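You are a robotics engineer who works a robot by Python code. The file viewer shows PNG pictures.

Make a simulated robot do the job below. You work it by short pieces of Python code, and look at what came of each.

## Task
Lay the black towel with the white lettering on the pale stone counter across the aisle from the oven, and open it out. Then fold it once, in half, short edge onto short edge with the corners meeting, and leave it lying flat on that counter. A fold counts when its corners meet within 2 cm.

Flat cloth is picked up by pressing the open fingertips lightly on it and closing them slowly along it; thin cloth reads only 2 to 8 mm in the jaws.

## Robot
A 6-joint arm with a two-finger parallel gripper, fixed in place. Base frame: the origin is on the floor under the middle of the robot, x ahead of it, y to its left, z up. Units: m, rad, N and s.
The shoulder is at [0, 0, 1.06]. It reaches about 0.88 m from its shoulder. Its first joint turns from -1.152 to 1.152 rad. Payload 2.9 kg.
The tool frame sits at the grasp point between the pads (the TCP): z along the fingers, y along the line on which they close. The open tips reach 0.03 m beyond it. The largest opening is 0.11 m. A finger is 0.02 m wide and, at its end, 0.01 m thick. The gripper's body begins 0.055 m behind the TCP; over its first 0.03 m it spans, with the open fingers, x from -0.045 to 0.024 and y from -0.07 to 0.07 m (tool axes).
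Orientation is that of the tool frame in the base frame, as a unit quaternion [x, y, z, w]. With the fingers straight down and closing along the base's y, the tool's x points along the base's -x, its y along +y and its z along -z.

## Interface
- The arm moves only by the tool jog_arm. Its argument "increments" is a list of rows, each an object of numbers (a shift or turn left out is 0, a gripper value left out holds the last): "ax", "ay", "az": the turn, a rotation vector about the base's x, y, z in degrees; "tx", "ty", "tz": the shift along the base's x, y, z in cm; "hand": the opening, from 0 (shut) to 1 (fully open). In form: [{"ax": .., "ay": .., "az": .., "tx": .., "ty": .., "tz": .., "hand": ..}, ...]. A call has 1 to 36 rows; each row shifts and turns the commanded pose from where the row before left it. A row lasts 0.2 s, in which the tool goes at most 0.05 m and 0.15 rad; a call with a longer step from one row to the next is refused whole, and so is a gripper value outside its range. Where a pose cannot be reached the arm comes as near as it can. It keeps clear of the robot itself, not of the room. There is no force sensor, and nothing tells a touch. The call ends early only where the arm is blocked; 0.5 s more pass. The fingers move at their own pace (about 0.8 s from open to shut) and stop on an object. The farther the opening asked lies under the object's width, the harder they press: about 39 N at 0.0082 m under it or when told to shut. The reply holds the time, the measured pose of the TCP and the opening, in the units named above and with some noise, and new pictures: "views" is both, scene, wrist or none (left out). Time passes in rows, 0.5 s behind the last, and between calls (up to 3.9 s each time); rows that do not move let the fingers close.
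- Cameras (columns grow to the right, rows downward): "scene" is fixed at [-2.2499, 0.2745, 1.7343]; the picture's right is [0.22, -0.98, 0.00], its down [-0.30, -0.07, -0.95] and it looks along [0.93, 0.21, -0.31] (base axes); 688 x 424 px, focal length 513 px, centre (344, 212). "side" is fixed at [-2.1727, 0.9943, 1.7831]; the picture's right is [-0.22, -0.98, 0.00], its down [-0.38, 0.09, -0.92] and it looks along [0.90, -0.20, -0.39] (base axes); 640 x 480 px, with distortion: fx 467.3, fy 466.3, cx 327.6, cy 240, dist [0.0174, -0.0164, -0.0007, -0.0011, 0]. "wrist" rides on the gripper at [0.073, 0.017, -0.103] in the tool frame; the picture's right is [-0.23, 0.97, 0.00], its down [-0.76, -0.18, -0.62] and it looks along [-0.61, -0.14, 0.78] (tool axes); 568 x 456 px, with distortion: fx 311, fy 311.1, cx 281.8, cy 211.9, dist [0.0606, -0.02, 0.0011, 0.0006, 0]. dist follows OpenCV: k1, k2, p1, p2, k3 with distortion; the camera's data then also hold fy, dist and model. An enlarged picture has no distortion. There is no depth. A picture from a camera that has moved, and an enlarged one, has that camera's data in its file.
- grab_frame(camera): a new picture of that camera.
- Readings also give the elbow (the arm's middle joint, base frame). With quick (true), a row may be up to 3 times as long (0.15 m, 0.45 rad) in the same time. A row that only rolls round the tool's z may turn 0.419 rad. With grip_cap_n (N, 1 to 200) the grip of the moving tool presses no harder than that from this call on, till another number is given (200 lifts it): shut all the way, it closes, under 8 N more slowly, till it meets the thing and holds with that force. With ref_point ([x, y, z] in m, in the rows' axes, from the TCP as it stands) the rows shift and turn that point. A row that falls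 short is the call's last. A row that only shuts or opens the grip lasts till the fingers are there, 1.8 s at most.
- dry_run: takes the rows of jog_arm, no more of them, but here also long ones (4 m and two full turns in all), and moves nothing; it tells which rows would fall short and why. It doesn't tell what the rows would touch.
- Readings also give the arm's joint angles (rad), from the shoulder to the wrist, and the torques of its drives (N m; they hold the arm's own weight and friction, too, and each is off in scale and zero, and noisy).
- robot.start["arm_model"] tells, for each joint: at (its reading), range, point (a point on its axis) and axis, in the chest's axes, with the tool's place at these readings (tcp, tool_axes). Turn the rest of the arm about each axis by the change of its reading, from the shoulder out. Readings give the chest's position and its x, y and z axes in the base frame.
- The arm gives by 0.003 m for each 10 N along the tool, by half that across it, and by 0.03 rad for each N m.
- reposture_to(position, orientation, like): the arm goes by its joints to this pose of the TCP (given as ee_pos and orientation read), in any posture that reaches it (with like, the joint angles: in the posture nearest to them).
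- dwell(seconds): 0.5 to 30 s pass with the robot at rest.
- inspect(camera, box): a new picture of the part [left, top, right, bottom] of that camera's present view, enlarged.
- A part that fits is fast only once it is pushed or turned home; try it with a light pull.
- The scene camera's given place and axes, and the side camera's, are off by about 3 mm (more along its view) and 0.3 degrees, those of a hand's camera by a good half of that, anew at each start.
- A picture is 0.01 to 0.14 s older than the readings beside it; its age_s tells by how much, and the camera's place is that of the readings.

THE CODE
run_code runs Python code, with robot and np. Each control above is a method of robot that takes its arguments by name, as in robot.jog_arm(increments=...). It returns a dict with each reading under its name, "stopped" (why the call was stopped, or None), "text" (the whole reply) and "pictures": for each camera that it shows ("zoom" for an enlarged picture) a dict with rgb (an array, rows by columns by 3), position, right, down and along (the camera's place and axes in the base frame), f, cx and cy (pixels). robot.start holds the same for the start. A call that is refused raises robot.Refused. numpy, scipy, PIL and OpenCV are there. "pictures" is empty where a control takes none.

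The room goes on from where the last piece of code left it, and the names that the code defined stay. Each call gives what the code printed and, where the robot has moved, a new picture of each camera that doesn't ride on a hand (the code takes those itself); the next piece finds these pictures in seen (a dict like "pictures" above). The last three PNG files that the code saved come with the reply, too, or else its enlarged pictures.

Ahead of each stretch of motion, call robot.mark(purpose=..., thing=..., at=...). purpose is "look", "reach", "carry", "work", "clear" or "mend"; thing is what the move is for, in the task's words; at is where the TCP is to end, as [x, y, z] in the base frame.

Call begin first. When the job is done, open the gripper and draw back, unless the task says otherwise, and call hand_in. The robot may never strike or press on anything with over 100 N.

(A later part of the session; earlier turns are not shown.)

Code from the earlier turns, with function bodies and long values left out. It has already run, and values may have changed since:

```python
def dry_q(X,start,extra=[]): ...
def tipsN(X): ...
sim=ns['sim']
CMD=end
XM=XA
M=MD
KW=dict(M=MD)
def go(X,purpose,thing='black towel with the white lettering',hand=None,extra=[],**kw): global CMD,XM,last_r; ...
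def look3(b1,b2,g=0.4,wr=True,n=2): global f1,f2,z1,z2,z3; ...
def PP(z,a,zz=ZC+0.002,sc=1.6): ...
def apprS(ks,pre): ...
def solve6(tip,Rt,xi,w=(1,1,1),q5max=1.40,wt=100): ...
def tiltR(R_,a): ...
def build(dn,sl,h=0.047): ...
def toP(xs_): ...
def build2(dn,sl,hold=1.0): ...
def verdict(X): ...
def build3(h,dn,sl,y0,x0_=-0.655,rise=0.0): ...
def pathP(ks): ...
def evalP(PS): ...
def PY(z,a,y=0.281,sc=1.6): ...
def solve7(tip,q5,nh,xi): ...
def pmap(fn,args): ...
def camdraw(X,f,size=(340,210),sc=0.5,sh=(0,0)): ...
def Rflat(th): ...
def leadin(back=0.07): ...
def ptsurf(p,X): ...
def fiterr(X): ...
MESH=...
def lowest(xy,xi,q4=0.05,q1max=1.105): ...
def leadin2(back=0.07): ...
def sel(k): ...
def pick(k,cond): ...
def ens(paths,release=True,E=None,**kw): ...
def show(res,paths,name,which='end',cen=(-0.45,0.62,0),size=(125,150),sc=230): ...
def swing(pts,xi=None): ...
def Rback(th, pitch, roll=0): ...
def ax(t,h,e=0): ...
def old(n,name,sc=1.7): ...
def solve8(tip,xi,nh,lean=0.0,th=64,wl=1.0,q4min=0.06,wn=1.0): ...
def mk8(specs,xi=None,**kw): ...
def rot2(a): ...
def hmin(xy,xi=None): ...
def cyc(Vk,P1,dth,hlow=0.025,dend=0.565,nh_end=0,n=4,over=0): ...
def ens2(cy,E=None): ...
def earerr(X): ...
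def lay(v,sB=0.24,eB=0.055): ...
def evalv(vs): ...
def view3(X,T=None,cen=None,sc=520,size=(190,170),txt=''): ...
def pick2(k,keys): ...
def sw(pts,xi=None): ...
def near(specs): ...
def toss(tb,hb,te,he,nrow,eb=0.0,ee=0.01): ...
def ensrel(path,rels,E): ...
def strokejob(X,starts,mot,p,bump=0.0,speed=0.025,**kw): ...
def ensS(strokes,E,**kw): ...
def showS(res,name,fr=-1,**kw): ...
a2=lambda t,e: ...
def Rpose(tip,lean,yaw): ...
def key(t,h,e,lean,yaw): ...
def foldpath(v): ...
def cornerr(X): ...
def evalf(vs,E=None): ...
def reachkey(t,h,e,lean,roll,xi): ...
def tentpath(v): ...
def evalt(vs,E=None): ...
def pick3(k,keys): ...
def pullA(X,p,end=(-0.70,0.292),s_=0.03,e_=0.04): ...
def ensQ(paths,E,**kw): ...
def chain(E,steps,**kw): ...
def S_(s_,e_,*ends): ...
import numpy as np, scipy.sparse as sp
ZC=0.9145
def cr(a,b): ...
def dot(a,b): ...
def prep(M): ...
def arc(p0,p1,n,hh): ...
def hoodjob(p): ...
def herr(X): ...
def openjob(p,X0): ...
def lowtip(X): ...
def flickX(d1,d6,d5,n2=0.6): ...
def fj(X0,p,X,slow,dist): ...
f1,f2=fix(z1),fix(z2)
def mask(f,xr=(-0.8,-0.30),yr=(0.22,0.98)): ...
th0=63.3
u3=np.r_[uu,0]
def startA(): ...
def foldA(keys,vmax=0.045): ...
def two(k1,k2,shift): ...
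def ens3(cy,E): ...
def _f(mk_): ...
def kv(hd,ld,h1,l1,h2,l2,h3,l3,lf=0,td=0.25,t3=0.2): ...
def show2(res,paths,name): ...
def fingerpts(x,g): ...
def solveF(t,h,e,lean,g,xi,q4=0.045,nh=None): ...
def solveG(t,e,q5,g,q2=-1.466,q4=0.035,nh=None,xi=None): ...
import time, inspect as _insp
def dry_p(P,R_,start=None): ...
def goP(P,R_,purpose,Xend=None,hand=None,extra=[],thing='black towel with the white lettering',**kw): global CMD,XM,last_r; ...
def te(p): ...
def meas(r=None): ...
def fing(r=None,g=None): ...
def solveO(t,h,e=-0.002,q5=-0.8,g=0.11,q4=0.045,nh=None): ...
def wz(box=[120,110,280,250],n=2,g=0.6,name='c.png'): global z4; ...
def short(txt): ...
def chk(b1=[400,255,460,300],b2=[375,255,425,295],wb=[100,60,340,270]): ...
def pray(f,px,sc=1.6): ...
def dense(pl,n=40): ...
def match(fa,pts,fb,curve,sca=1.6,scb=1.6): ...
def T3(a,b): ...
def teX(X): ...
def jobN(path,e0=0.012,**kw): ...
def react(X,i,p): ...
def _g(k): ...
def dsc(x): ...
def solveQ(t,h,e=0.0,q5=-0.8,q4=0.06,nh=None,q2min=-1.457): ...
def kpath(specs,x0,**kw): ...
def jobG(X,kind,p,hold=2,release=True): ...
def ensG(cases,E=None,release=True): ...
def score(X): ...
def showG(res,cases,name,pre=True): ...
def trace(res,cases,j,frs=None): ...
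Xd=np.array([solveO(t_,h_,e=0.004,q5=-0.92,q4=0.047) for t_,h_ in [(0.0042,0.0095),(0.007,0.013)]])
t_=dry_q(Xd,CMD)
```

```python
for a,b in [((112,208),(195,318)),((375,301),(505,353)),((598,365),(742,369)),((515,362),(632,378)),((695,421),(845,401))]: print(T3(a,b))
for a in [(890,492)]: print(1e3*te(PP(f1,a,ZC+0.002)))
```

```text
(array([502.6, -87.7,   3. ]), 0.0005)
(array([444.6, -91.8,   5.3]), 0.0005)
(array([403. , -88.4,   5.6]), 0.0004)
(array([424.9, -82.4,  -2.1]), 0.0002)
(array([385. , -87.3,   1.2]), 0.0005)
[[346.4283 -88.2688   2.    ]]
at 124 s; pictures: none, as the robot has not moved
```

```python
MESH.update({'11a':(11,31,0,[(0,4),(0,5),(0,6),(1,5)]),'11u':(11,31,-1,[(0,4),(0,5),(0,6),(1,5)]),'12a':(12,35,0,[(0,5),(0,6),(1,5),(1,6)]),'14a':(14,41,0,[(0,6),(0,7),(1,6),(1,7)]),'14u':(14,41,-1,[(0,6),(0,7),(1,6),(1,7)])})
hold=lambda p,n=2:[p]*n
pa1=[(0,0.0015),(0.003,0.0015)]+hold((0.0073,0.0015))+[(0.0115,0.004),(0.015,0.009),(0.019,0.014)]+hold((0.0235,0.018),3)+[(0.025,0.022),(0.027,0.027)]+hold((0.0293,0.0315),3)
pa2=[(0,0.0015),(0.001,0.005)]+hold((0.0053,0.005))+[(0.0058,0.009)]+hold((0.0063,0.013),3)+[(0.0078,0.0165)]+hold((0.010,0.02),3)+hold((0.010,0.02),3)
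pa3=[(0,0.0015),(0.001,0.005)]+hold((0.0053,0.005))+[(0.006,0.009)]+hold((0.0072,0.0125),3)+[(0.009,0.0145)]+hold((0.012,0.0165),3)+hold((0.018,0.0175),3)
PS=[dict(cb=cb,kc=kc,ks=ks,nl=1,mu=0.65) for cb in (0.009,0.013) for kc,ks in ((1,1),(0.1,1),(1,0.01))]
def _g(k):
    sel(k); jobs=[jobN(pa,e0=0.010,**p) for p in PS for pa in (pa1,pa2,pa3)]; r=sim(jobs,**KW); o=[]
    for n_,(j,x) in enumerate(zip(jobs,r)):
        i=j['pin'][0]; s_=f"{k} {j['cb']} kc{j['kc']} ks{j['ks']} p{n_%3+1}"
        for fr in [(10,15),(8,12),(8,12,15)][n_%3]:
            X=x[fr].astype(float); Y=teX(X); F=react(X,i,j)
            s_+=" | "+' '.join(f"{Y[i+m*M.nx,0]:.0f},{Y[i+m*M.nx,2]:.0f}" for m in (1,2,3))+f" F {F@u3:.0f},{F[2]:.0f}"+(f" A2 {Y[M.I[0,-1]].round(0)} A1 {Y[M.I[0,0]].round(0)}" if fr==15 and n_%3==0 else '')
        o.append(s_)
    return o
t0=time.time()
for o in pmap(_g,['12a','14a','14u','11u']): print('\n'.join(o))
print(time.time()-t0)
```

```text
12a 0.009 kc1 ks1 p1 | 19,3 37,2 54,2 F 15,14 | 25,15 36,2 54,2 F 9,12 A2 [  5. -83.   4.] A1 [ 9. 73.  2.]
12a 0.009 kc1 ks1 p2 | 18,2 35,2 52,2 F 9,4 | 18,5 35,2 52,2 F 2,20
12a 0.009 kc1 ks1 p3 | 19,2 36,2 53,2 F 46,-35 | 19,2 36,2 53,2 F 31,-74 | 19,2 36,2 53,2 F 14,-77
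12a 0.009 kc0.1 ks1 p1 | 19,3 36,2 53,2 F 13,12 | 25,15 36,2 53,2 F 11,11 A2 [  1. -83.   2.] A1 [ 3. 78.  2.]
12a 0.009 kc0.1 ks1 p2 | 18,2 35,2 52,2 F 4,8 | 18,5 35,2 52,2 F 2,16
12a 0.009 kc0.1 ks1 p3 | 19,2 36,2 52,2 F 11,1 | 19,2 36,2 52,2 F 12,-5 | 19,2 36,2 52,2 F 10,-7
12a 0.009 kc1 ks0.01 p1 | 19,4 36,2 53,2 F 7,4 | 25,15 36,2 53,2 F 9,12 A2 [  1. -84.   2.] A1 [ 1. 83.  3.]
12a 0.009 kc1 ks0.01 p2 | 18,2 35,2 53,2 F 3,6 | 19,5 35,2 53,2 F 3,9
12a 0.009 kc1 ks0.01 p3 | 20,2 37,2 54,2 F 13,-4 | 20,2 37,2 54,2 F 26,-50 | 20,2 37,2 54,2 F 17,-68
12a 0.013 kc1 ks1 p1 | 20,3 37,2 54,2 F 19,13 | 25,15 37,2 54,2 F 12,11 A2 [  3. -86.   7.] A1 [ 5. 80.  7.]
12a 0.013 kc1 ks1 p2 | 18,2 35,2 52,2 F 10,5 | 18,5 35,2 52,2 F 4,19
12a 0.013 kc1 ks1 p3 | 19,2 36,2 53,2 F 47,-34 | 19,2 36,2 53,2 F 34,-73 | 19,2 36,2 53,2 F 18,-77
12a 0.013 kc0.1 ks1 p1 | 20,3 37,2 54,2 F 15,11 | 26,15 37,2 54,2 F 14,11 A2 [  1. -88.  11.] A1 [ 3. 79.  2.]
12a 0.013 kc0.1 ks1 p2 | 18,2 35,2 52,2 F 5,9 | 18,5 35,2 52,2 F 4,15
12a 0.013 kc0.1 ks1 p3 | 19,2 36,2 52,2 F 12,2 | 19,2 36,2 52,2 F 14,-4 | 19,2 36,2 52,2 F 13,-6
12a 0.013 kc1 ks0.01 p1 | 19,3 36,2 53,2 F 11,5 | 25,15 36,2 53,2 F 11,11 A2 [  1. -84.   2.] A1 [ 1. 84.  5.]
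12a 0.013 kc1 ks0.01 p2 | 18,2 35,2 53,2 F 4,6 | 19,5 35,2 53,2 F 5,9
12a 0.013 kc1 ks0.01 p3 | 20,2 37,2 54,2 F 14,-4 | 20,2 37,2 54,2 F 28,-50 | 20,2 37,2 54,2 F 19,-67
14a 0.009 kc1 ks1 p1 | 18,7 32,2 46,2 F 16,18 | 31,17 31,2 46,2 F 6,28 A2 [  4. -86.   2.] A1 [ 6. 77.  2.]
14a 0.009 kc1 ks1 p2 | 15,3 30,2 45,2 F 1,17 | 16,7 30,2 45,2 F 6,19
14a 0.009 kc1 ks1 p3 | 16,2 31,2 45,2 F 27,-20 | 16,2 30,2 45,2 F 10,17 | 16,3 30,2 45,2 F 12,19
14a 0.009 kc0.1 ks1 p1 | 18,7 32,2 46,2 F 16,17 | 32,17 30,2 45,2 F 6,22 A2 [  0. -84.   2.] A1 [ 1. 83.  2.]
14a 0.009 kc0.1 ks1 p2 | 16,3 30,2 45,2 F 3,13 | 17,7 30,2 45,2 F 5,17
14a 0.009 kc0.1 ks1 p3 | 16,2 30,2 45,2 F 9,4 | 16,2 30,2 45,2 F 10,13 | 16,3 30,2 45,2 F 12,13
14a 0.009 kc1 ks0.01 p1 | 17,7 30,2 45,2 F 11,8 | 26,17 30,3 45,2 F 11,17 A2 [  1. -84.   2.] A1 [ 2. 83.  2.]
14a 0.009 kc1 ks0.01 p2 | 16,3 30,2 45,2 F 4,6 | 17,7 30,2 45,2 F 4,11
14a 0.009 kc1 ks0.01 p3 | 16,2 31,2 45,2 F 8,2 | 16,2 30,2 45,2 F 8,4 | 16,3 30,2 45,2 F 9,4
14a 0.013 kc1 ks1 p1 | 18,7 32,2 46,2 F 23,14 | 32,17 32,2 46,2 F 13,29 A2 [  3. -87.   5.] A1 [ 4. 83.  2.]
14a 0.013 kc1 ks1 p2 | 16,3 30,2 45,2 F 5,16 | 17,7 30,2 45,2 F 10,18
14a 0.013 kc1 ks1 p3 | 16,2 31,2 45,2 F 28,-18 | 16,2 30,2 45,2 F 15,17 | 16,3 30,2 45,2 F 19,18
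14a 0.013 kc0.1 ks1 p1 | 19,7 32,2 46,2 F 21,14 | 32,17 31,2 46,2 F 14,15 A2 [ -0. -85.   2.] A1 [ 1. 83.  2.]
14a 0.013 kc0.1 ks1 p2 | 16,4 30,2 45,2 F 5,13 | 18,8 30,2 45,2 F 7,17
14a 0.013 kc0.1 ks1 p3 | 16,2 30,2 45,2 F 11,5 | 17,3 30,2 45,2 F 13,13 | 17,3 30,2 45,2 F 16,13
14a 0.013 kc1 ks0.01 p1 | 18,7 32,2 46,2 F 15,7 | 27,17 31,3 46,2 F 14,15 A2 [  2. -84.   2.] A1 [ 2. 83.  4.]
14a 0.013 kc1 ks0.01 p2 | 16,3 31,2 45,2 F 6,7 | 17,7 30,2 45,2 F 6,11
14a 0.013 kc1 ks0.01 p3 | 16,2 31,2 45,2 F 9,3 | 16,2 31,2 45,2 F 12,4 | 16,3 31,2 45,2 F 13,3
14u 0.009 kc1 ks1 p1 | 18,7 32,2 46,2 F 15,12 | 30,17 31,2 46,2 F 8,28 A2 [  7. -91.  17.] A1 [ 4. 82.  2.]
14u 0.009 kc1 ks1 p2 | 15,3 30,2 45,2 F 1,16 | 16,7 30,2 45,2 F 6,19
14u 0.009 kc1 ks1 p3 | 16,2 31,2 45,2 F 18,-9 | 16,2 30,2 45,2 F 10,17 | 16,3 30,2 45,2 F 12,17
14u 0.009 kc0.1 ks1 p1 | 18,7 31,2 46,2 F 14,14 | 30,17 31,2 45,2 F 10,22 A2 [  5. -90.  14.] A1 [ 1. 82.  2.]
14u 0.009 kc0.1 ks1 p2 | 16,3 30,2 44,2 F 3,12 | 17,7 30,2 44,2 F 5,16
14u 0.009 kc0.1 ks1 p3 | 16,2 30,2 44,2 F 8,5 | 16,2 30,2 44,2 F 10,11 | 16,3 30,2 44,2 F 11,11
14u 0.009 kc1 ks0.01 p1 | 17,7 30,2 45,2 F 11,8 | 26,17 30,3 45,2 F 11,16 A2 [  1. -84.   2.] A1 [ 2. 82.  2.]
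14u 0.009 kc1 ks0.01 p2 | 16,3 30,2 45,2 F 4,7 | 17,7 30,2 45,2 F 4,11
14u 0.009 kc1 ks0.01 p3 | 16,2 31,2 45,2 F 8,2 | 16,2 30,2 45,2 F 8,5 | 16,3 30,2 45,2 F 9,5
14u 0.013 kc1 ks1 p1 | 18,6 32,2 46,2 F 21,11 | 30,17 32,2 46,2 F 13,23 A2 [  5. -91.  16.] A1 [ 4. 84.  2.]
14u 0.013 kc1 ks1 p2 | 16,3 30,2 45,2 F 5,15 | 17,7 30,2 45,2 F 9,17
14u 0.013 kc1 ks1 p3 | 16,2 31,2 45,2 F 20,-6 | 16,2 30,2 45,2 F 15,16 | 16,3 30,2 45,2 F 18,16
14u 0.013 kc0.1 ks1 p1 | 19,6 32,2 46,2 F 20,12 | 30,17 32,2 46,2 F 14,19 A2 [  4. -90.  15.] A1 [ 1. 83.  2.]
14u 0.013 kc0.1 ks1 p2 | 16,3 30,2 44,2 F 6,11 | 17,7 30,2 44,2 F 8,15
14u 0.013 kc0.1 ks1 p3 | 16,2 30,2 45,2 F 10,6 | 16,2 30,2 45,2 F 13,10 | 16,3 30,2 45,2 F 16,11
14u 0.013 kc1 ks0.01 p1 | 18,7 31,2 46,2 F 15,6 | 28,17 31,3 46,2 F 14,13 A2 [  1. -85.   3.] A1 [ 3. 81.  2.]
14u 0.013 kc1 ks0.01 p2 | 16,3 31,2 45,2 F 6,7 | 17,7 30,2 45,2 F 7,11
14u 0.013 kc1 ks0.01 p3 | 16,2 31,2 45,2 F 9,4 | 16,2 31,2 45,2 F 12,6 | 16,3 31,2 45,2 F 13,5
11u 0.009 kc1 ks1 p1 | 26,2 45,2 64,2 F 13,-57 | 27,12 43,2 63,2 F 6,17 A2 [  5. -90.  12.] A1 [13. 72.  2.]
11u 0.009 kc1 ks1 p2 | 21,2 41,2 60,2 F 11,-0 | 21,4 40,2 60,2 F -0,17
11u 0.009 kc1 ks1 p3 | 22,2 41,2 60,2 F 58,-38 | 22,2 41,2 60,2 F 99,-178 | 22,2 41,2 60,2 F 79,-250
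11u 0.009 kc0.1 ks1 p1 | 24,2 42,2 61,2 F 8,-10 | 25,12 41,2 61,2 F 9,16 A2 [  4. -90.  14.] A1 [ 7. 78.  4.]
11u 0.009 kc0.1 ks1 p2 | 21,2 40,2 59,2 F 6,4 | 20,3 40,2 59,2 F 1,13
11u 0.009 kc0.1 ks1 p3 | 22,2 40,2 59,2 F 15,-3 | 22,2 40,2 59,2 F 19,-19 | 22,2 40,2 59,2 F 16,-28
11u 0.009 kc1 ks0.01 p1 | 28,2 47,2 66,2 F 16,-34 | 24,13 40,2 60,2 F 7,11 A2 [  1. -85.   2.] A1 [ 3. 81.  2.]
11u 0.009 kc1 ks0.01 p2 | 21,2 41,2 60,2 F 6,2 | 21,4 40,2 59,2 F 3,7
11u 0.009 kc1 ks0.01 p3 | 23,2 42,2 61,2 F 23,-11 | 23,2 42,2 61,2 F 68,-112 | 23,2 42,2 61,2 F 61,-170
11u 0.013 kc1 ks1 p1 | 26,2 45,2 64,2 F 15,-57 | 27,12 43,2 63,2 F 9,16 A2 [  5. -90.  12.] A1 [11. 75.  3.]
11u 0.013 kc1 ks1 p2 | 21,2 41,2 60,2 F 12,0 | 21,4 40,2 60,2 F 2,16
11u 0.013 kc1 ks1 p3 | 22,2 41,2 60,2 F 59,-38 | 22,2 41,2 60,2 F 101,-178 | 22,2 41,2 60,2 F 81,-250
11u 0.013 kc0.1 ks1 p1 | 24,2 43,2 61,2 F 11,-9 | 26,12 42,2 61,2 F 10,13 A2 [  4. -90.  13.] A1 [ 4. 78.  2.]
11u 0.013 kc0.1 ks1 p2 | 21,2 40,2 59,2 F 7,4 | 21,4 40,2 59,2 F 3,13
11u 0.013 kc0.1 ks1 p3 | 22,2 40,2 59,2 F 16,-3 | 22,2 40,2 59,2 F 20,-19 | 22,2 40,2 59,2 F 18,-27
11u 0.013 kc1 ks0.01 p1 | 28,2 47,2 66,2 F 18,-35 | 25,13 41,2 60,2 F 9,10 A2 [  1. -85.   2.] A1 [ 3. 81.  2.]
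11u 0.013 kc1 ks0.01 p2 | 21,2 41,2 60,2 F 7,2 | 21,4 40,2 60,2 F 4,7
11u 0.013 kc1 ks0.01 p3 | 23,2 42,2 61,2 F 24,-11 | 23,2 42,2 61,2 F 70,-111 | 23,2 42,2 61,2 F 63,-170
49.72386622428894
at 124 s; pictures: none, as the robot has not moved
```

```python
look3([410,262,455,296],[385,262,420,290],wr=False)
print('pucker',T3((566,452),(537,392)),T3((630,432),(543,380)))
seq=[(0.000,0.011),(-0.005,0.003),(-0.004,-0.0012),(-0.001,-0.002),(0.002,-0.002),(0.0024,-0.0015),(0.003,0.002),(0.0038,0.0052),(0.0065,0.0064),(0.0095,0.007),(0.0125,0.0072)]
Xd=np.array([solveO(t_,h_,e=0.004,q5=-0.92,q4=0.046) for t_,h_ in seq])
t_=dry_q(Xd,CMD); print(t_)
if t_.startswith('every'):
    r=go(Xd,'mend'); chk([410,262,455,296],[385,262,420,290],[110,110,290,270])
```

```text
pucker (array([ 1.1, 14.3,  5.1]), 0.0003) (array([ 1.9, 38. , -2.6]), 0.0016)
every row is in reach
t: 126.8
ee_pos: [-0.5888, 0.387, 0.9608]
orientation: [0.235, 0.963, 0.081, -0.107]
opening: 0.1099
joint angles: [0.483, -1.445, 0.0, 0.044, -0.908, -1.44, -0.922]
joint torques: [0.38, 18.26, 0.11, 5.8, 0.18, 0.21, 0.08]
elbow: [-0.3196, 0.1658, 1.135]
joints allow a turn about the tool's z of: [3.84, -2.094]
chest position: [-0.0004, 0.0, 1.0611]
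chest axes: [[1.0, 0.0, 0.0], [0.0, 1.0, 0.0], [0.0, 0.0, 1.0]]
stopped: None  want [-0.5876  0.3857  0.9593] [ 0.482 -1.449  0.046 -0.92  -1.441 -0.932]
[[ 13.2  11.1   9.4]
 [ 13.2  -6.4  13.8]
 [  6.3  10.9   8.6]
 [122.5  13.9  21. ]
 [122.5  -3.5  25.4]]
meas-cmd [-1.2  1.3  1.5] [0.0021 0.0003 0.0004]
at 127 s; pictures: scene, side, a.png, b.png, c.png
```

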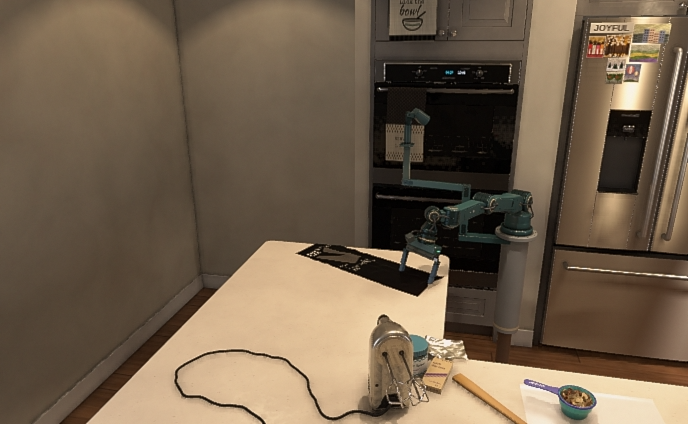

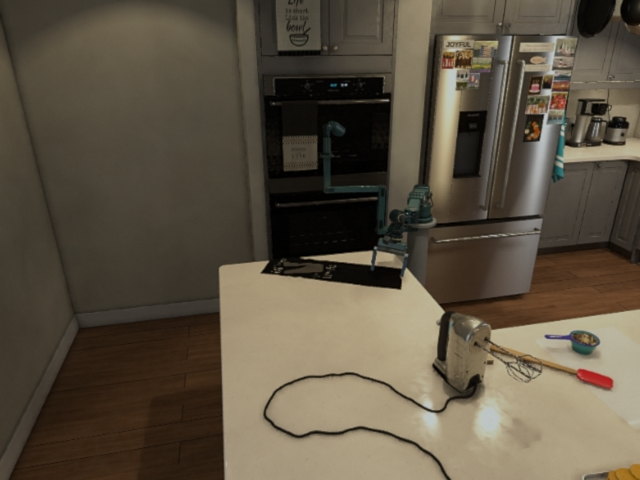

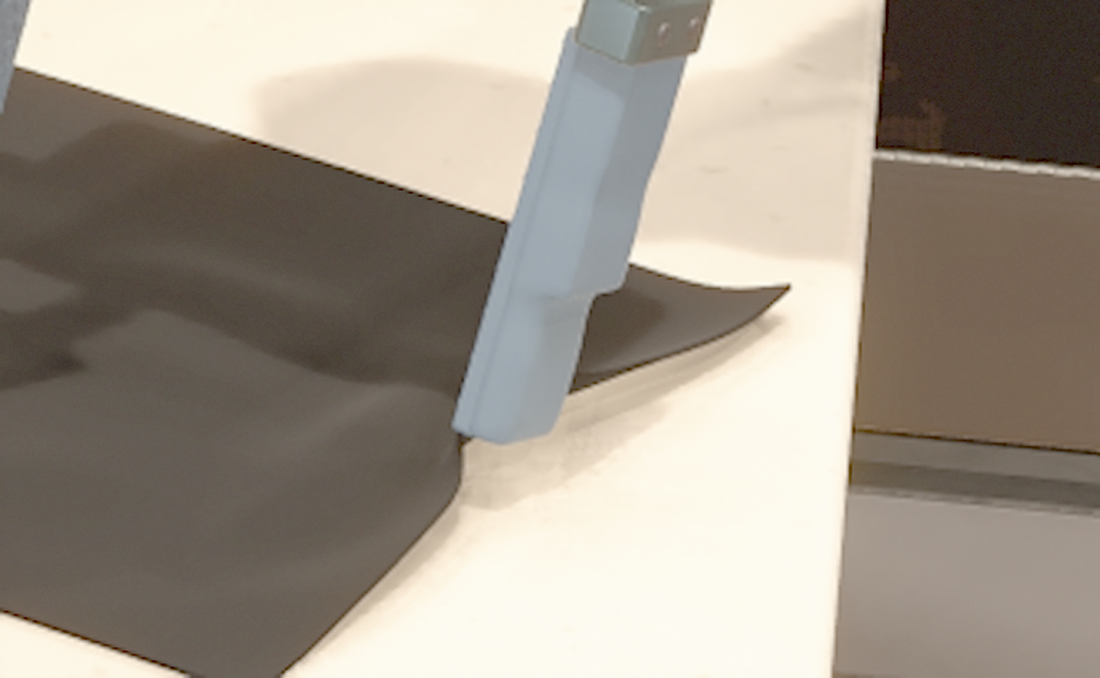

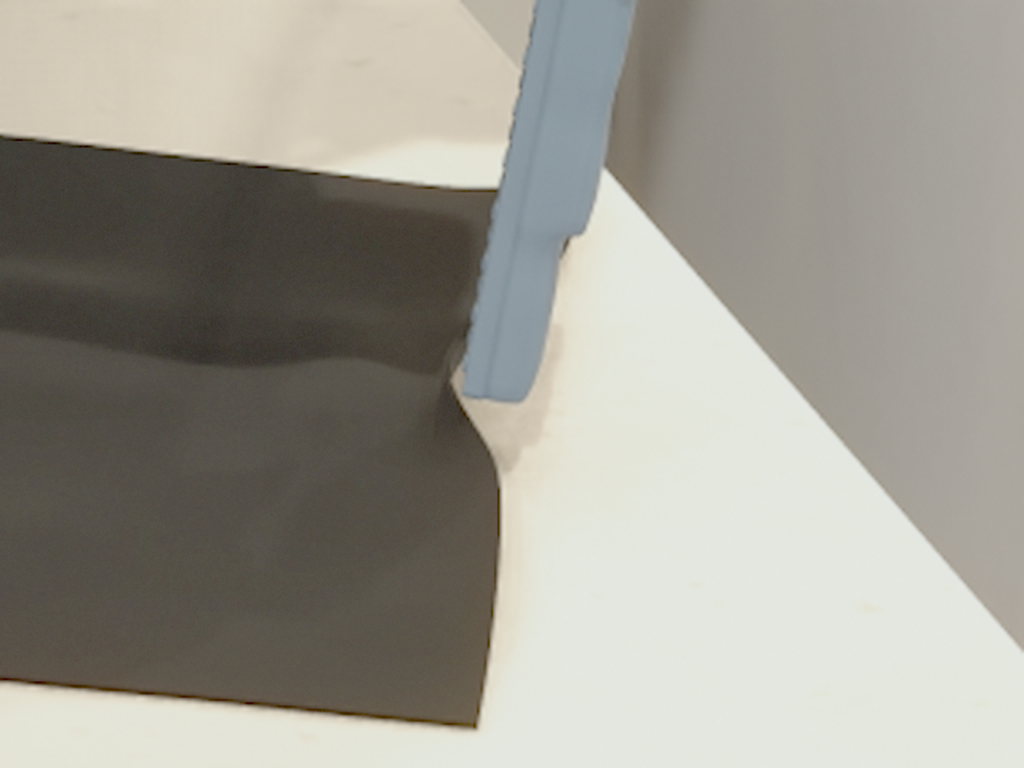

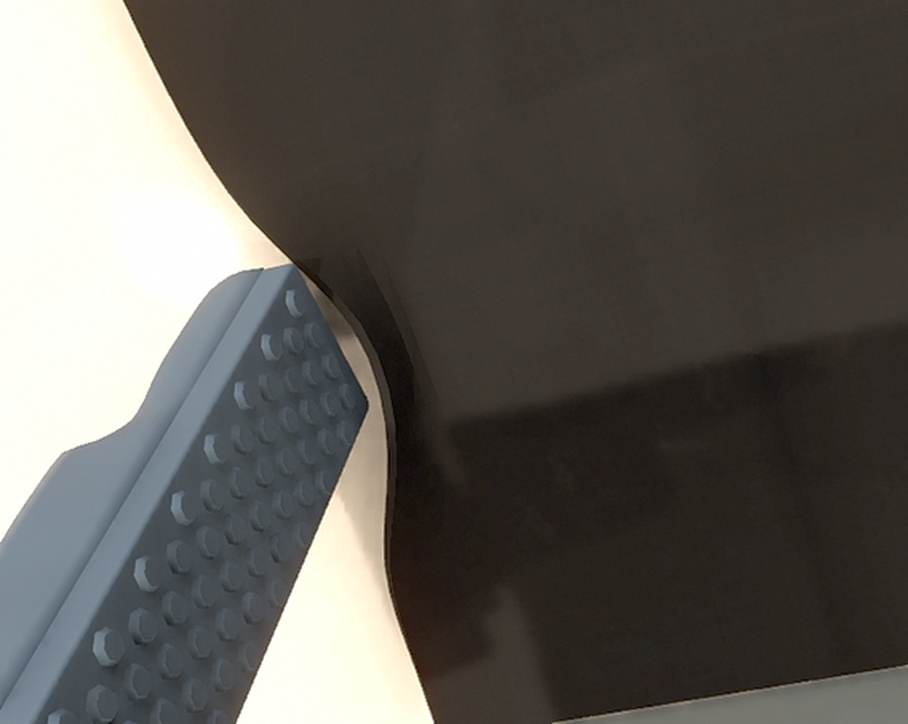

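```python
look3([420,272,446,292],[392,268,412,284],wr=False,g=0.3,n=4); wz([130,120,250,240],n=4,g=0.3)
```

```text
at 127 s; pictures: a.png, b.png, c.png
```

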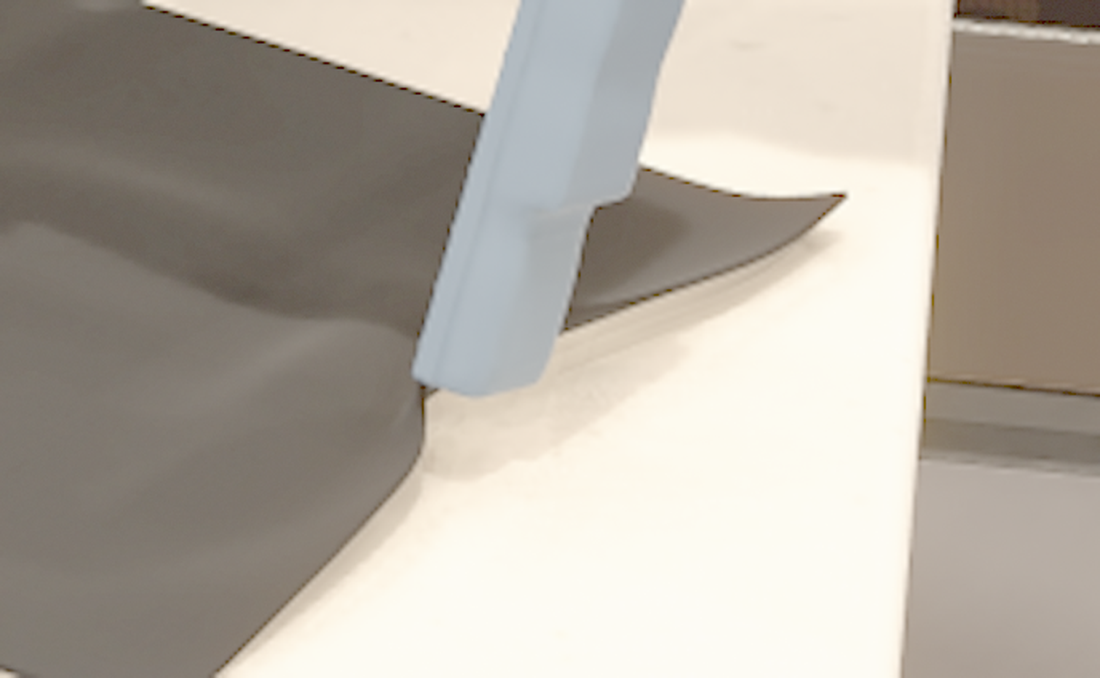

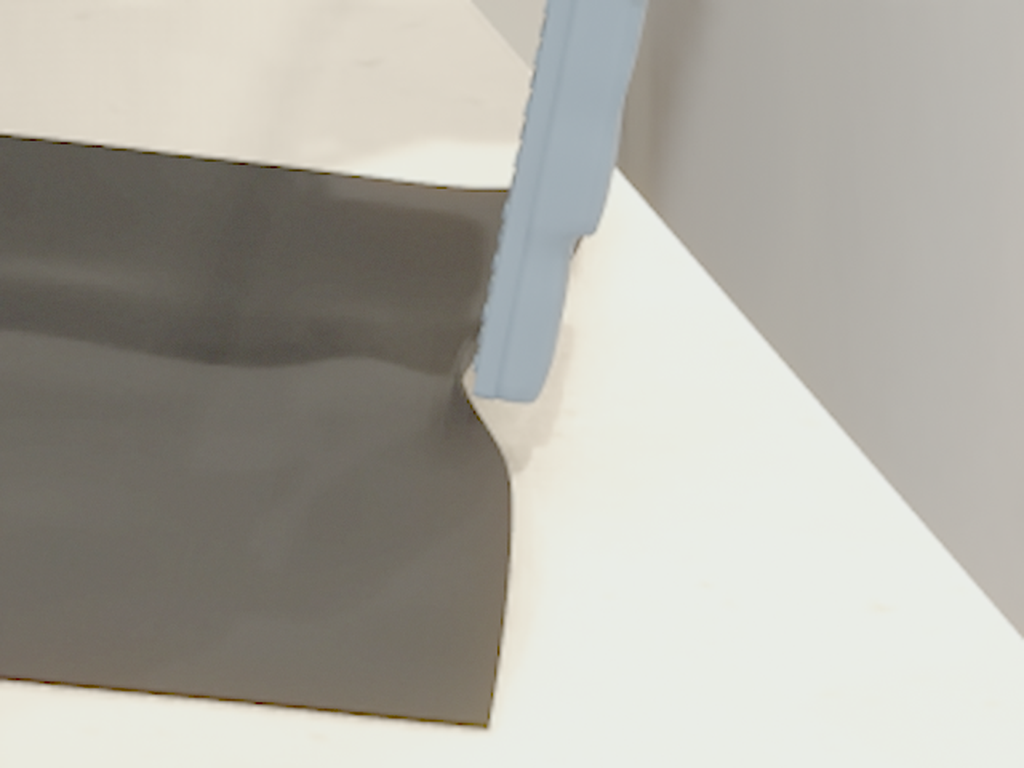

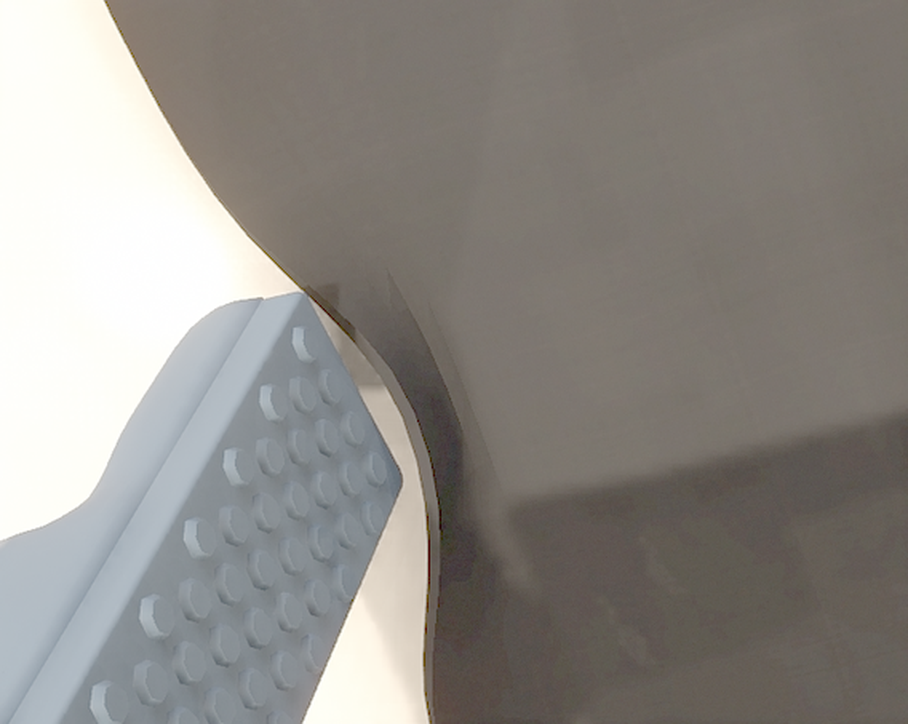

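```python
def matchh(fa,pts,fb,curve,hr=(-2,25)):
    C=dense(curve,30); out=[]; RB=[pray(fb,c) for c in C]
    for a in pts:
        o,d=pray(fa,a); L=[]
        for (o2,d2),c in zip(RB,C):
            n=np.cross(d,d2); s_=np.cross(o2-o,d2)@n/(n@n); L.append(np.r_[1e3*te(o+s_*d)[0],1e3*(o2-o)@n/np.linalg.norm(n),c])
        L=np.array(L); L=L[(L[:,2]>hr[0])&(L[:,2]<hr[1])]
        if len(L)==0: continue
        z=np.where(L[1:,3]*L[:-1,3]<=0)[0]; print(a,[L[i,:4].round(1).tolist() for i in z] or L[np.argmin(abs(L[:,3])),:4].round(1))
W=[(105,0),(150,90),(200,175),(245,232),(305,290),(355,337),(388,370),(415,418),(432,478),(438,535)]
matchh(z4,W,f2,[(490,727),(500,620),(510,530),(510,480),(500,448),(483,420),(468,395),(462,378),(466,364),(476,345)])
print(); matchh(z4,W,f1,[(218,678),(300,592),(360,528),(400,487),(418,457),(424,425),(423,400),(420,385)])
print('pad corner',T3((414,375),(476,395)), 'A1',T3((846,195),(585,232)))
for px in [(303,293),(401,484)]:
    o,d=pray(z4,px); p,R_=meas(); n=R_[:,1]; s_=(-0.055-(o-p)@n)/(d@n); print((1e3*te(o+s_*d)).round(1),(R_.T@(o+s_*d-p)).round(4))
```

```text
(105, 0) [[2.8, -29.4, 5.7, -0.1]]
(150, 90) [[3.7, -22.0, 6.7, -0.0], [8.1, -22.6, 17.2, 0.0]]
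(200, 175) [[12.2, -16.5, 24.7, -0.0]]
(245, 232) [[12.5, -11.3, 21.9, -0.2]]
(305, 290) [[9.4, -3.4, 7.3, 0.0], [13.4, -5.2, 17.6, -0.1]]
(355, 337) [[13.0, 1.0, 10.2, 0.0], [13.8, 0.5, 12.6, -0.0]]
(388, 370) [14.2  4.6  9.4  0.4]
(415, 418) [[12.9, 10.6, 4.1, 0.0], [14.5, 9.4, 8.5, -0.1]]
(432, 478) [[14.2, 14.8, 9.2, -0.0]]
(438, 535) [13.  19.8  9.9 -0.5]

(105, 0) [[3.0, -29.4, 6.2, -0.1]]
(150, 90) [[3.8, -22.0, 6.9, -0.0]]
(200, 175) [[5.4, -14.7, 8.5, -0.1]]
(245, 232) [[8.0, -9.8, 10.8, -0.1]]
(305, 290) [11.4 -4.3 12.3 -0.6]
(355, 337) [13.   0.9 10.3 -1.9]
(388, 370) [14.1  4.7  8.9 -2.9]
(415, 418) [14.3  9.6  8.  -5.3]
(432, 478) [13.7 15.2  7.9 -9.1]
(438, 535) [ 12.5  20.2   8.6 -13.3]
pad corner (array([11. , -7.9, 14.9]), 0.0002) A1 (array([ 2.2, 94.5,  0.5]), 0.005)
[[12.8 -4.9 16.8]] [ 0.0083 -0.055   0.0267]
[[12.8 13.5 12.8]] [-0.0105 -0.055   0.026 ]
at 127 s; pictures: none, as the robot has not moved
```

```python
def solveC(t,h,psi,ec=0.0127,q5=-0.92,q4=0.046,g=0.11):
    a=np.radians(psi); return solveO(t-0.0087*np.sin(a),h,e=ec-0.0087*np.cos(a),q5=q5,q4=q4,g=g,nh=th0+psi)
def corn(x,g=0.11):
    T,R_=tipsN(x); T,R_=T[0],R_[0]; return (1e3*te(np.array([T+s_*g/2*R_[:,1]+a*R_[:,0] for s_ in (-1,1) for a in (-0.009,0.009)]))).round(1).tolist()
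print(corn(XM[-1]))
Xd=np.array([solveC(t_,h_,ps) for t_,h_,ps in [(0.0128,0.0064,6.5),(0.0131,0.0055,13),(0.0135,0.0043,19),(0.0143,0.0025,20),(0.015,0.0015,20)]])
for x in Xd: print(dsc(x),x[1].round(4),corn(x))
print(dry_q(Xd,CMD))
```

```text
[[12.5, 12.7, 7.9], [12.5, -4.7, 12.3], [121.9, 15.6, 19.4], [121.9, -1.9, 23.7]]
t,e,h [66.  0. 18.] lean 8 side 15 yaw 7 xel 14 q[ 0.47 -1.45  0.05 -0.92 -1.41 -1.03] det 7.2 -1.4482 [[12.8, 12.7, 7.5], [10.8, -4.6, 12.0], [121.2, 4.8, 24.6], [119.2, -12.5, 29.0]]
t,e,h [64. -5. 21.] lean 9 side 16 yaw 13 xel 14 q[ 0.46 -1.45  0.05 -0.92 -1.37 -1.13] det 6.9 -1.4479 [[13.1, 12.7, 6.9], [9.2, -4.3, 11.4], [119.1, -5.8, 29.7], [115.2, -22.8, 34.2]]
t,e,h [ 62. -10.  22.] lean 10 side 17 yaw 19 xel 14 q[ 0.45 -1.45  0.05 -0.92 -1.34 -1.22] det 6.6 -1.4485 [[13.5, 12.7, 6.1], [7.8, -3.8, 10.3], [116.1, -15.4, 34.1], [110.4, -31.9, 38.3]]
t,e,h [ 62. -10.  21.] lean 10 side 18 yaw 20 xel 13 q[ 0.45 -1.45  0.05 -0.92 -1.34 -1.24] det 6.5 -1.451 [[14.3, 12.8, 4.3], [8.3, -3.7, 8.5], [116.2, -17.0, 33.4], [110.2, -33.4, 37.6]]
t,e,h [ 63. -10.  20.] lean 10 side 18 yaw 20 xel 13 q[ 0.45 -1.45  0.05 -0.92 -1.34 -1.24] det 6.5 -1.4525 [[15.0, 12.8, 3.4], [9.0, -3.7, 7.5], [116.8, -17.0, 32.6], [110.8, -33.4, 36.7]]
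every row is in reach
at 127 s; pictures: scene, side
```

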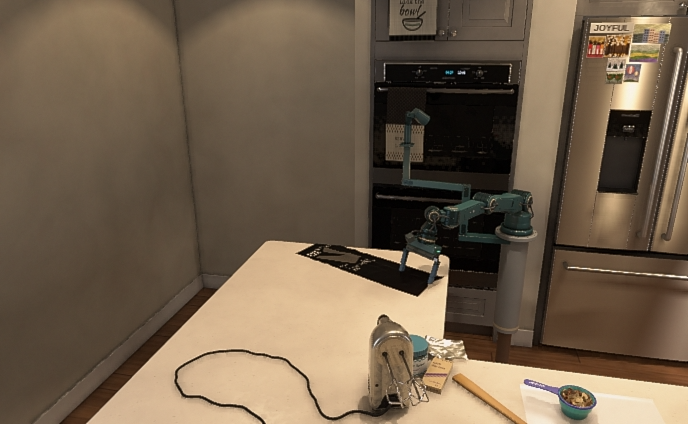

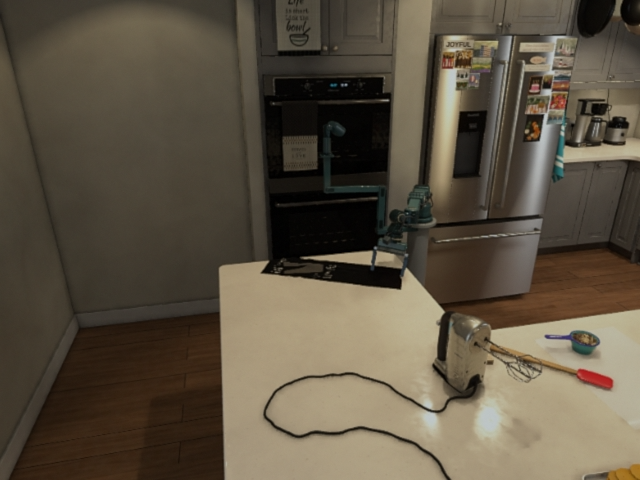

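```python
Xd=np.array([solveC(t_,h_,ps) for t_,h_,ps in [(0.0130,0.0058,5),(0.0135,0.0047,11),(0.0139,0.0034,17),(0.0145,0.0020,20),(0.015,0.0012,20)]])
r=go(Xd,'reach'); chk([410,262,455,296],[385,262,420,290],[130,120,250,240])
```

```text
t: 128.1
ee_pos: [-0.6036, 0.3868, 0.9633]
orientation: [0.074, 0.981, 0.142, -0.108]
opening: 0.1099
joint angles: [0.45, -1.457, 0.0, 0.059, -0.929, -1.342, -1.246]
joint torques: [0.64, 18.56, 0.11, 5.72, 0.19, 0.34, 0.08]
elbow: [-0.3247, 0.1574, 1.1278]
joints allow a turn about the tool's z of: [4.189, -1.745]
chest position: [-0.0004, 0.0, 1.0611]
chest axes: [[1.0, 0.0, 0.0], [0.0, 1.0, 0.0], [0.0, 0.0, 1.0]]
stopped: None  want [-0.603   0.3862  0.9623] [ 0.45  -1.453  0.046 -0.92  -1.335 -1.236]
[[ 15.2  11.8   4.2]
 [  9.2  -4.6   8.4]
 [  8.7  13.7   2.3]
 [117.  -17.7  33. ]
 [111.  -34.2  37.2]]
meas-cmd [-0.6  0.6  1. ] [-0.0025  0.0035 -0.0005]
at 128 s; pictures: scene, side, a.png, b.png, c.png
```

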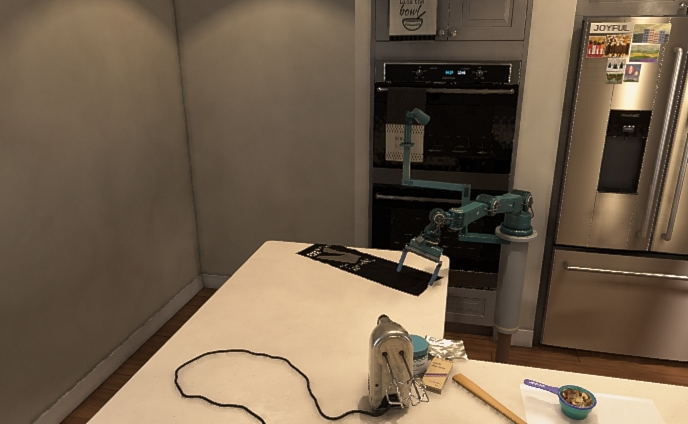

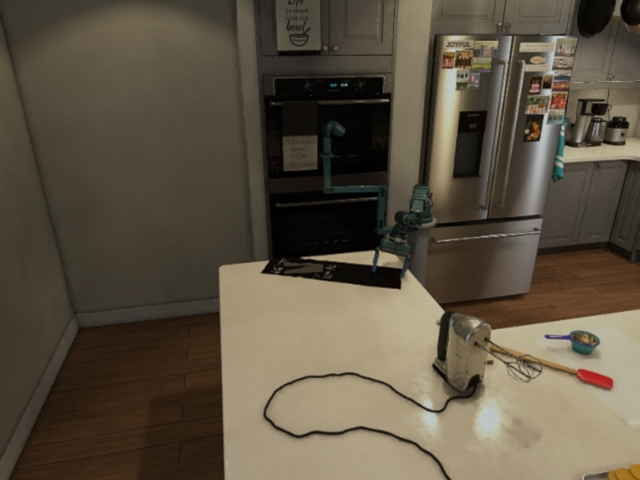

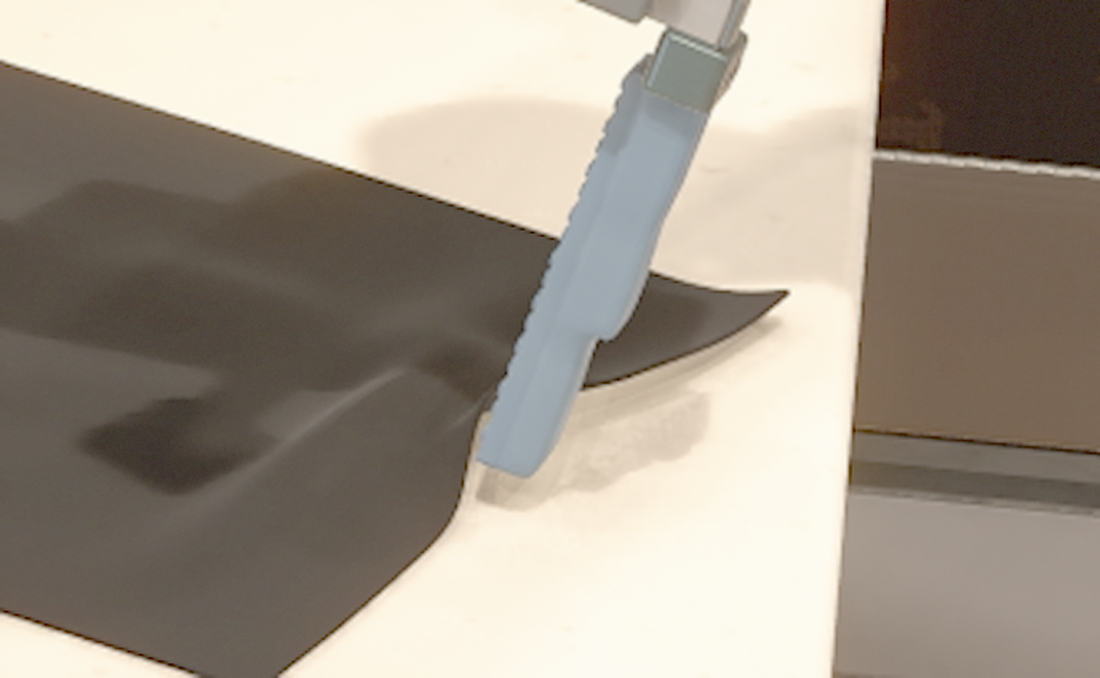

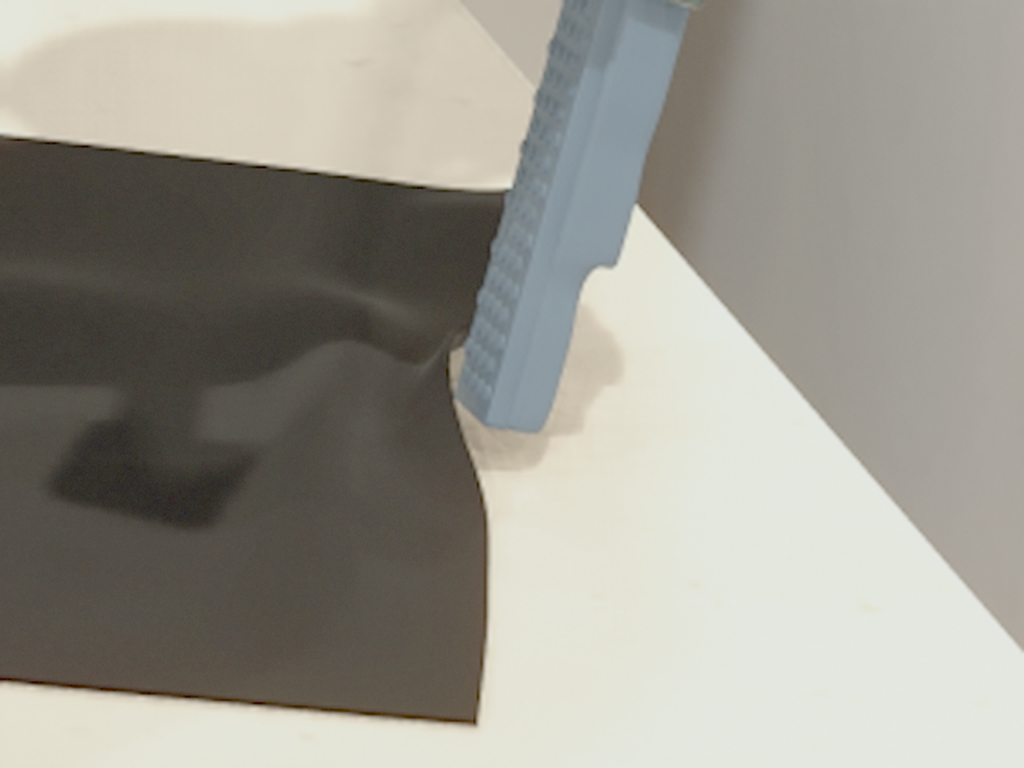

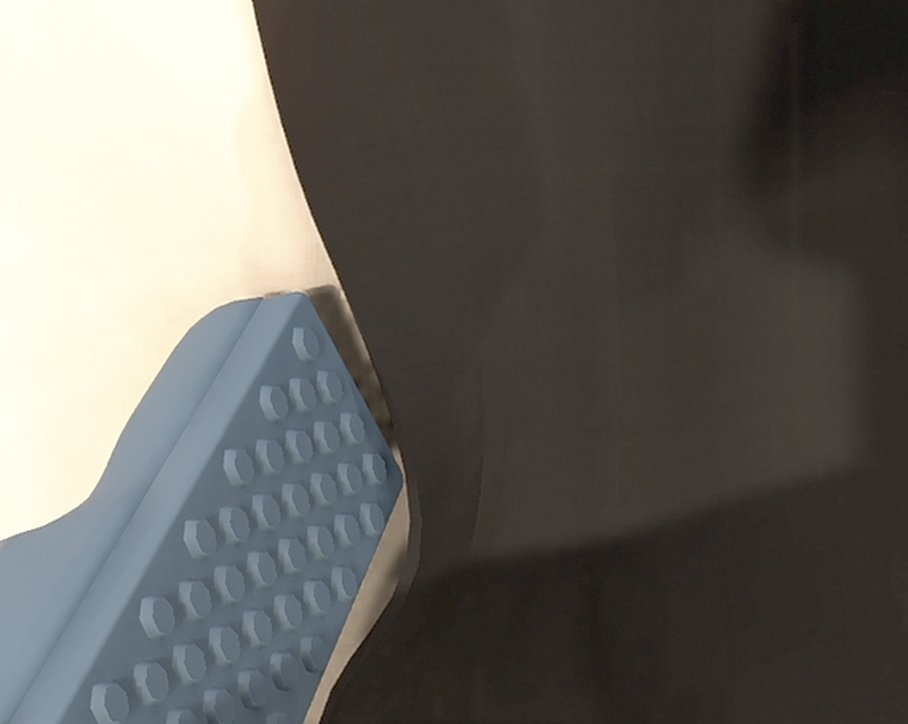

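```python
look3([420,272,446,292],[392,268,412,284],wr=False,g=0.3,n=4); wz([140,130,270,270],n=4,g=0.3)
```

```text
at 128 s; pictures: a.png, b.png, c.png
```

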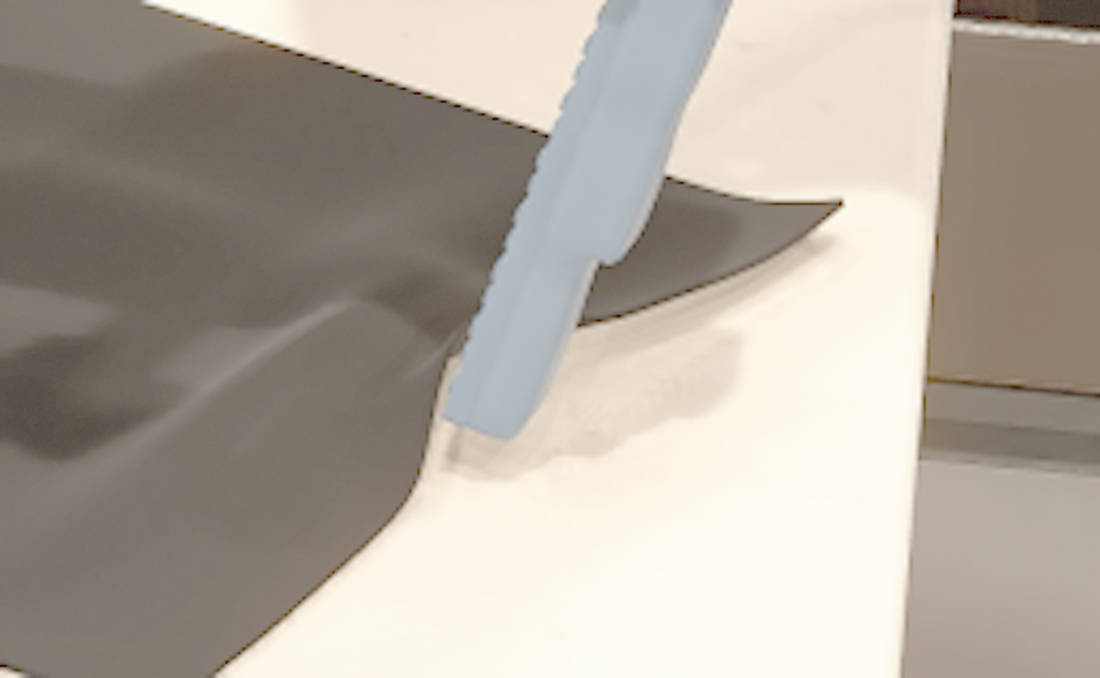

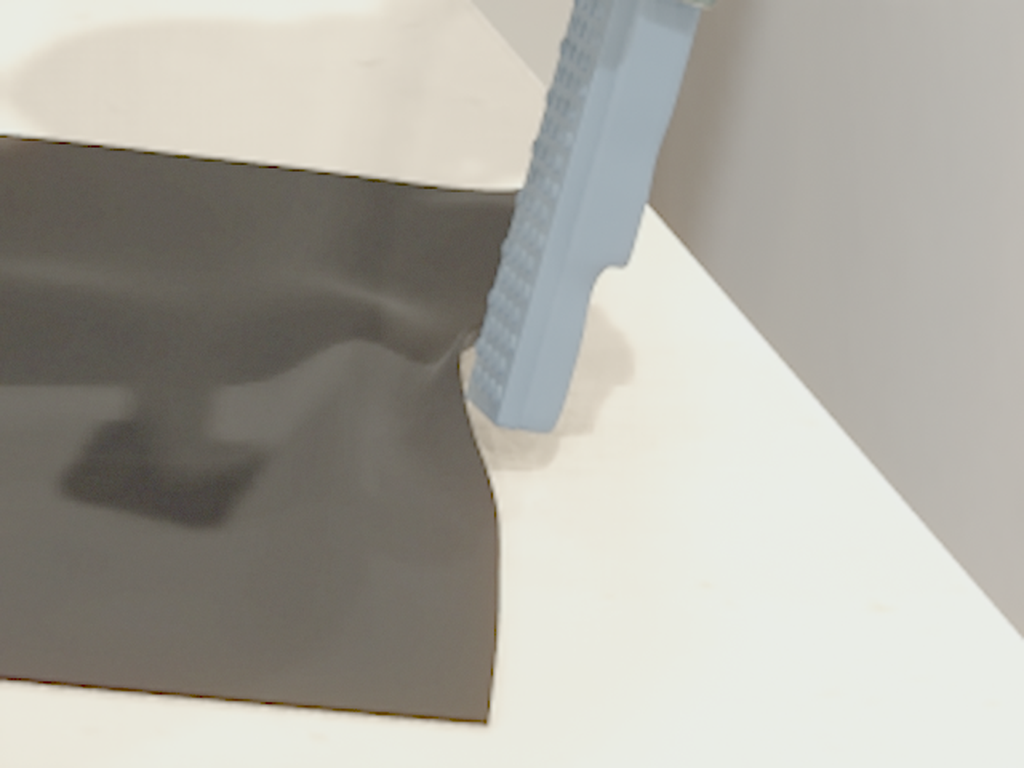

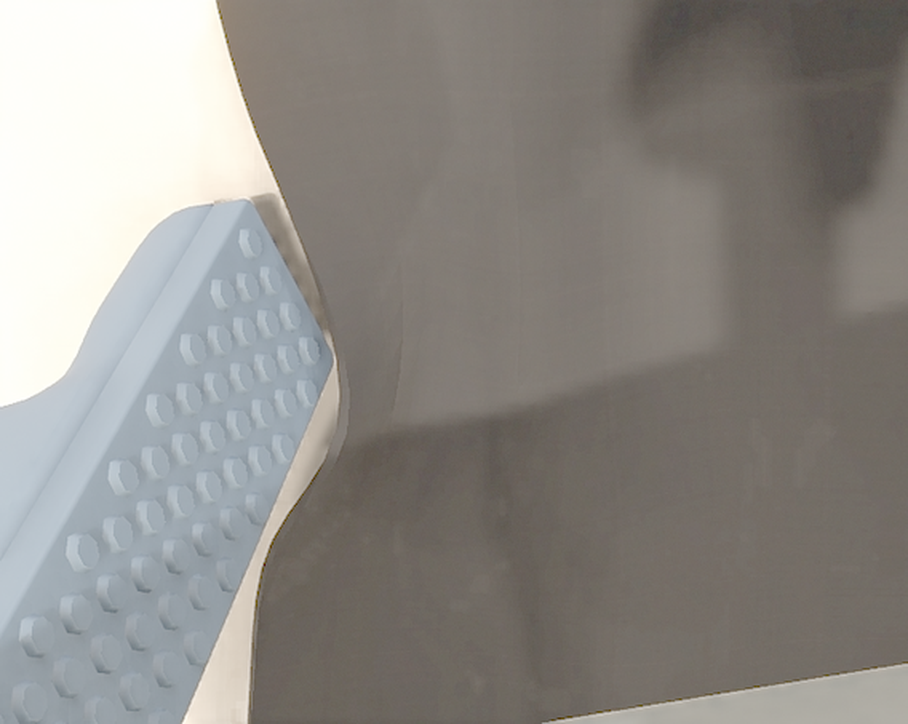

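```python
W=[(217,0),(240,90),(272,175),(300,245),(322,300),(336,350),(340,400),(334,445),(310,485),(275,535),(260,590)]
matchh(z4,W,f1,[(218,678),(290,612),(360,545),(405,505),(421,470),(430,430),(440,385),(449,355),(460,345)])
print(); matchh(z4,W,f2,[(488,723),(495,640),(499,560),(496,510),(485,465),(472,420),(462,385),(459,360),(465,348),(478,342)])
print(); Wsh=[(345,455),(365,438),(400,430),(450,423),(500,415),(560,398),(620,378),(680,360),(720,350)]
matchh(z4,Wsh,f2,[(460,345),(445,358),(425,364),(400,352),(378,342),(355,340),(325,348),(295,365),(265,380),(230,386)],hr=(-5,25))
print('apex',T3((450,352),(460,350)),'bump',T3((352,298),(360,340)))
```

```text
(217, 0) [[5.2, -20.3, 1.3, -0.1]]
(240, 90) [[6.9, -12.1, 3.0, -0.1]]
(272, 175) [[9.7, -4.8, 6.6, -0.1]]
(300, 245) [[12.1, 1.4, 9.5, -0.0]]
(322, 300) [[14.0, 6.3, 11.1, -0.0]]
(336, 350) [15.  11.5 10.9 -0.1]
(340, 400) [14.9 17.2  9.5 -3. ]
(334, 445) [14.  22.2  9.  -6.5]
(310, 485) [ 11.6  26.   10.  -10.9]
(275, 535) [  8.2  30.4  12.1 -16.7]
(260, 590) [  6.5  35.8  13.3 -21.6]

(217, 0) [  5.  -20.1   0.2  -0.6]
(240, 90) [  6.1 -11.3  -2.   -0.6]
(272, 175) [[12.0, -8.7, 24.2, -0.1]]
(300, 245) [[11.2, 3.5, 1.2, 0.0], [13.3, -1.4, 19.9, -0.1]]
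(322, 300) [[13.2, 8.4, 4.2, 0.0], [14.5, 5.0, 15.7, -0.0]]
(336, 350) [[14.1, 14.2, 2.8, 0.0], [15.1, 11.1, 12.1, -0.0]]
(340, 400) [[15.0, 16.9, 10.2, -0.0]]
(334, 445) [[14.0, 22.3, 8.7, -0.0]]
(310, 485) [11.2 27.3  7.  -2.5]
(275, 535) [ 7.2 33.5  5.4 -7.1]
(260, 590) [  4.9  41.1   2.8 -10.1]

(345, 455) [14.9 23.9  7.5 -1.4]
(365, 438) [[16.9, 22.2, 7.1, 0.1]]
(400, 430) [[20.2, 22.6, 4.1, 0.1]]
(450, 423) [[25.3, 21.2, 5.9, 0.1]]
(500, 415) [[30.4, 19.5, 8.5, 0.0]]
(560, 398) [[36.5, 18.1, 7.4, 0.1]]
(620, 378) [[43.0, 17.8, 2.6, 0.1]]
(680, 360) [[49.8, 17.0, -0.7, 0.1]]
(720, 350) [54.1 15.7 -0.2  2.2]
apex (array([15. ,  9.3, 12.1]), 0.0014) bump (array([31.1,  9.9, 13.4]), 0.0001)
at 128 s; pictures: none, as the robot has not moved
```

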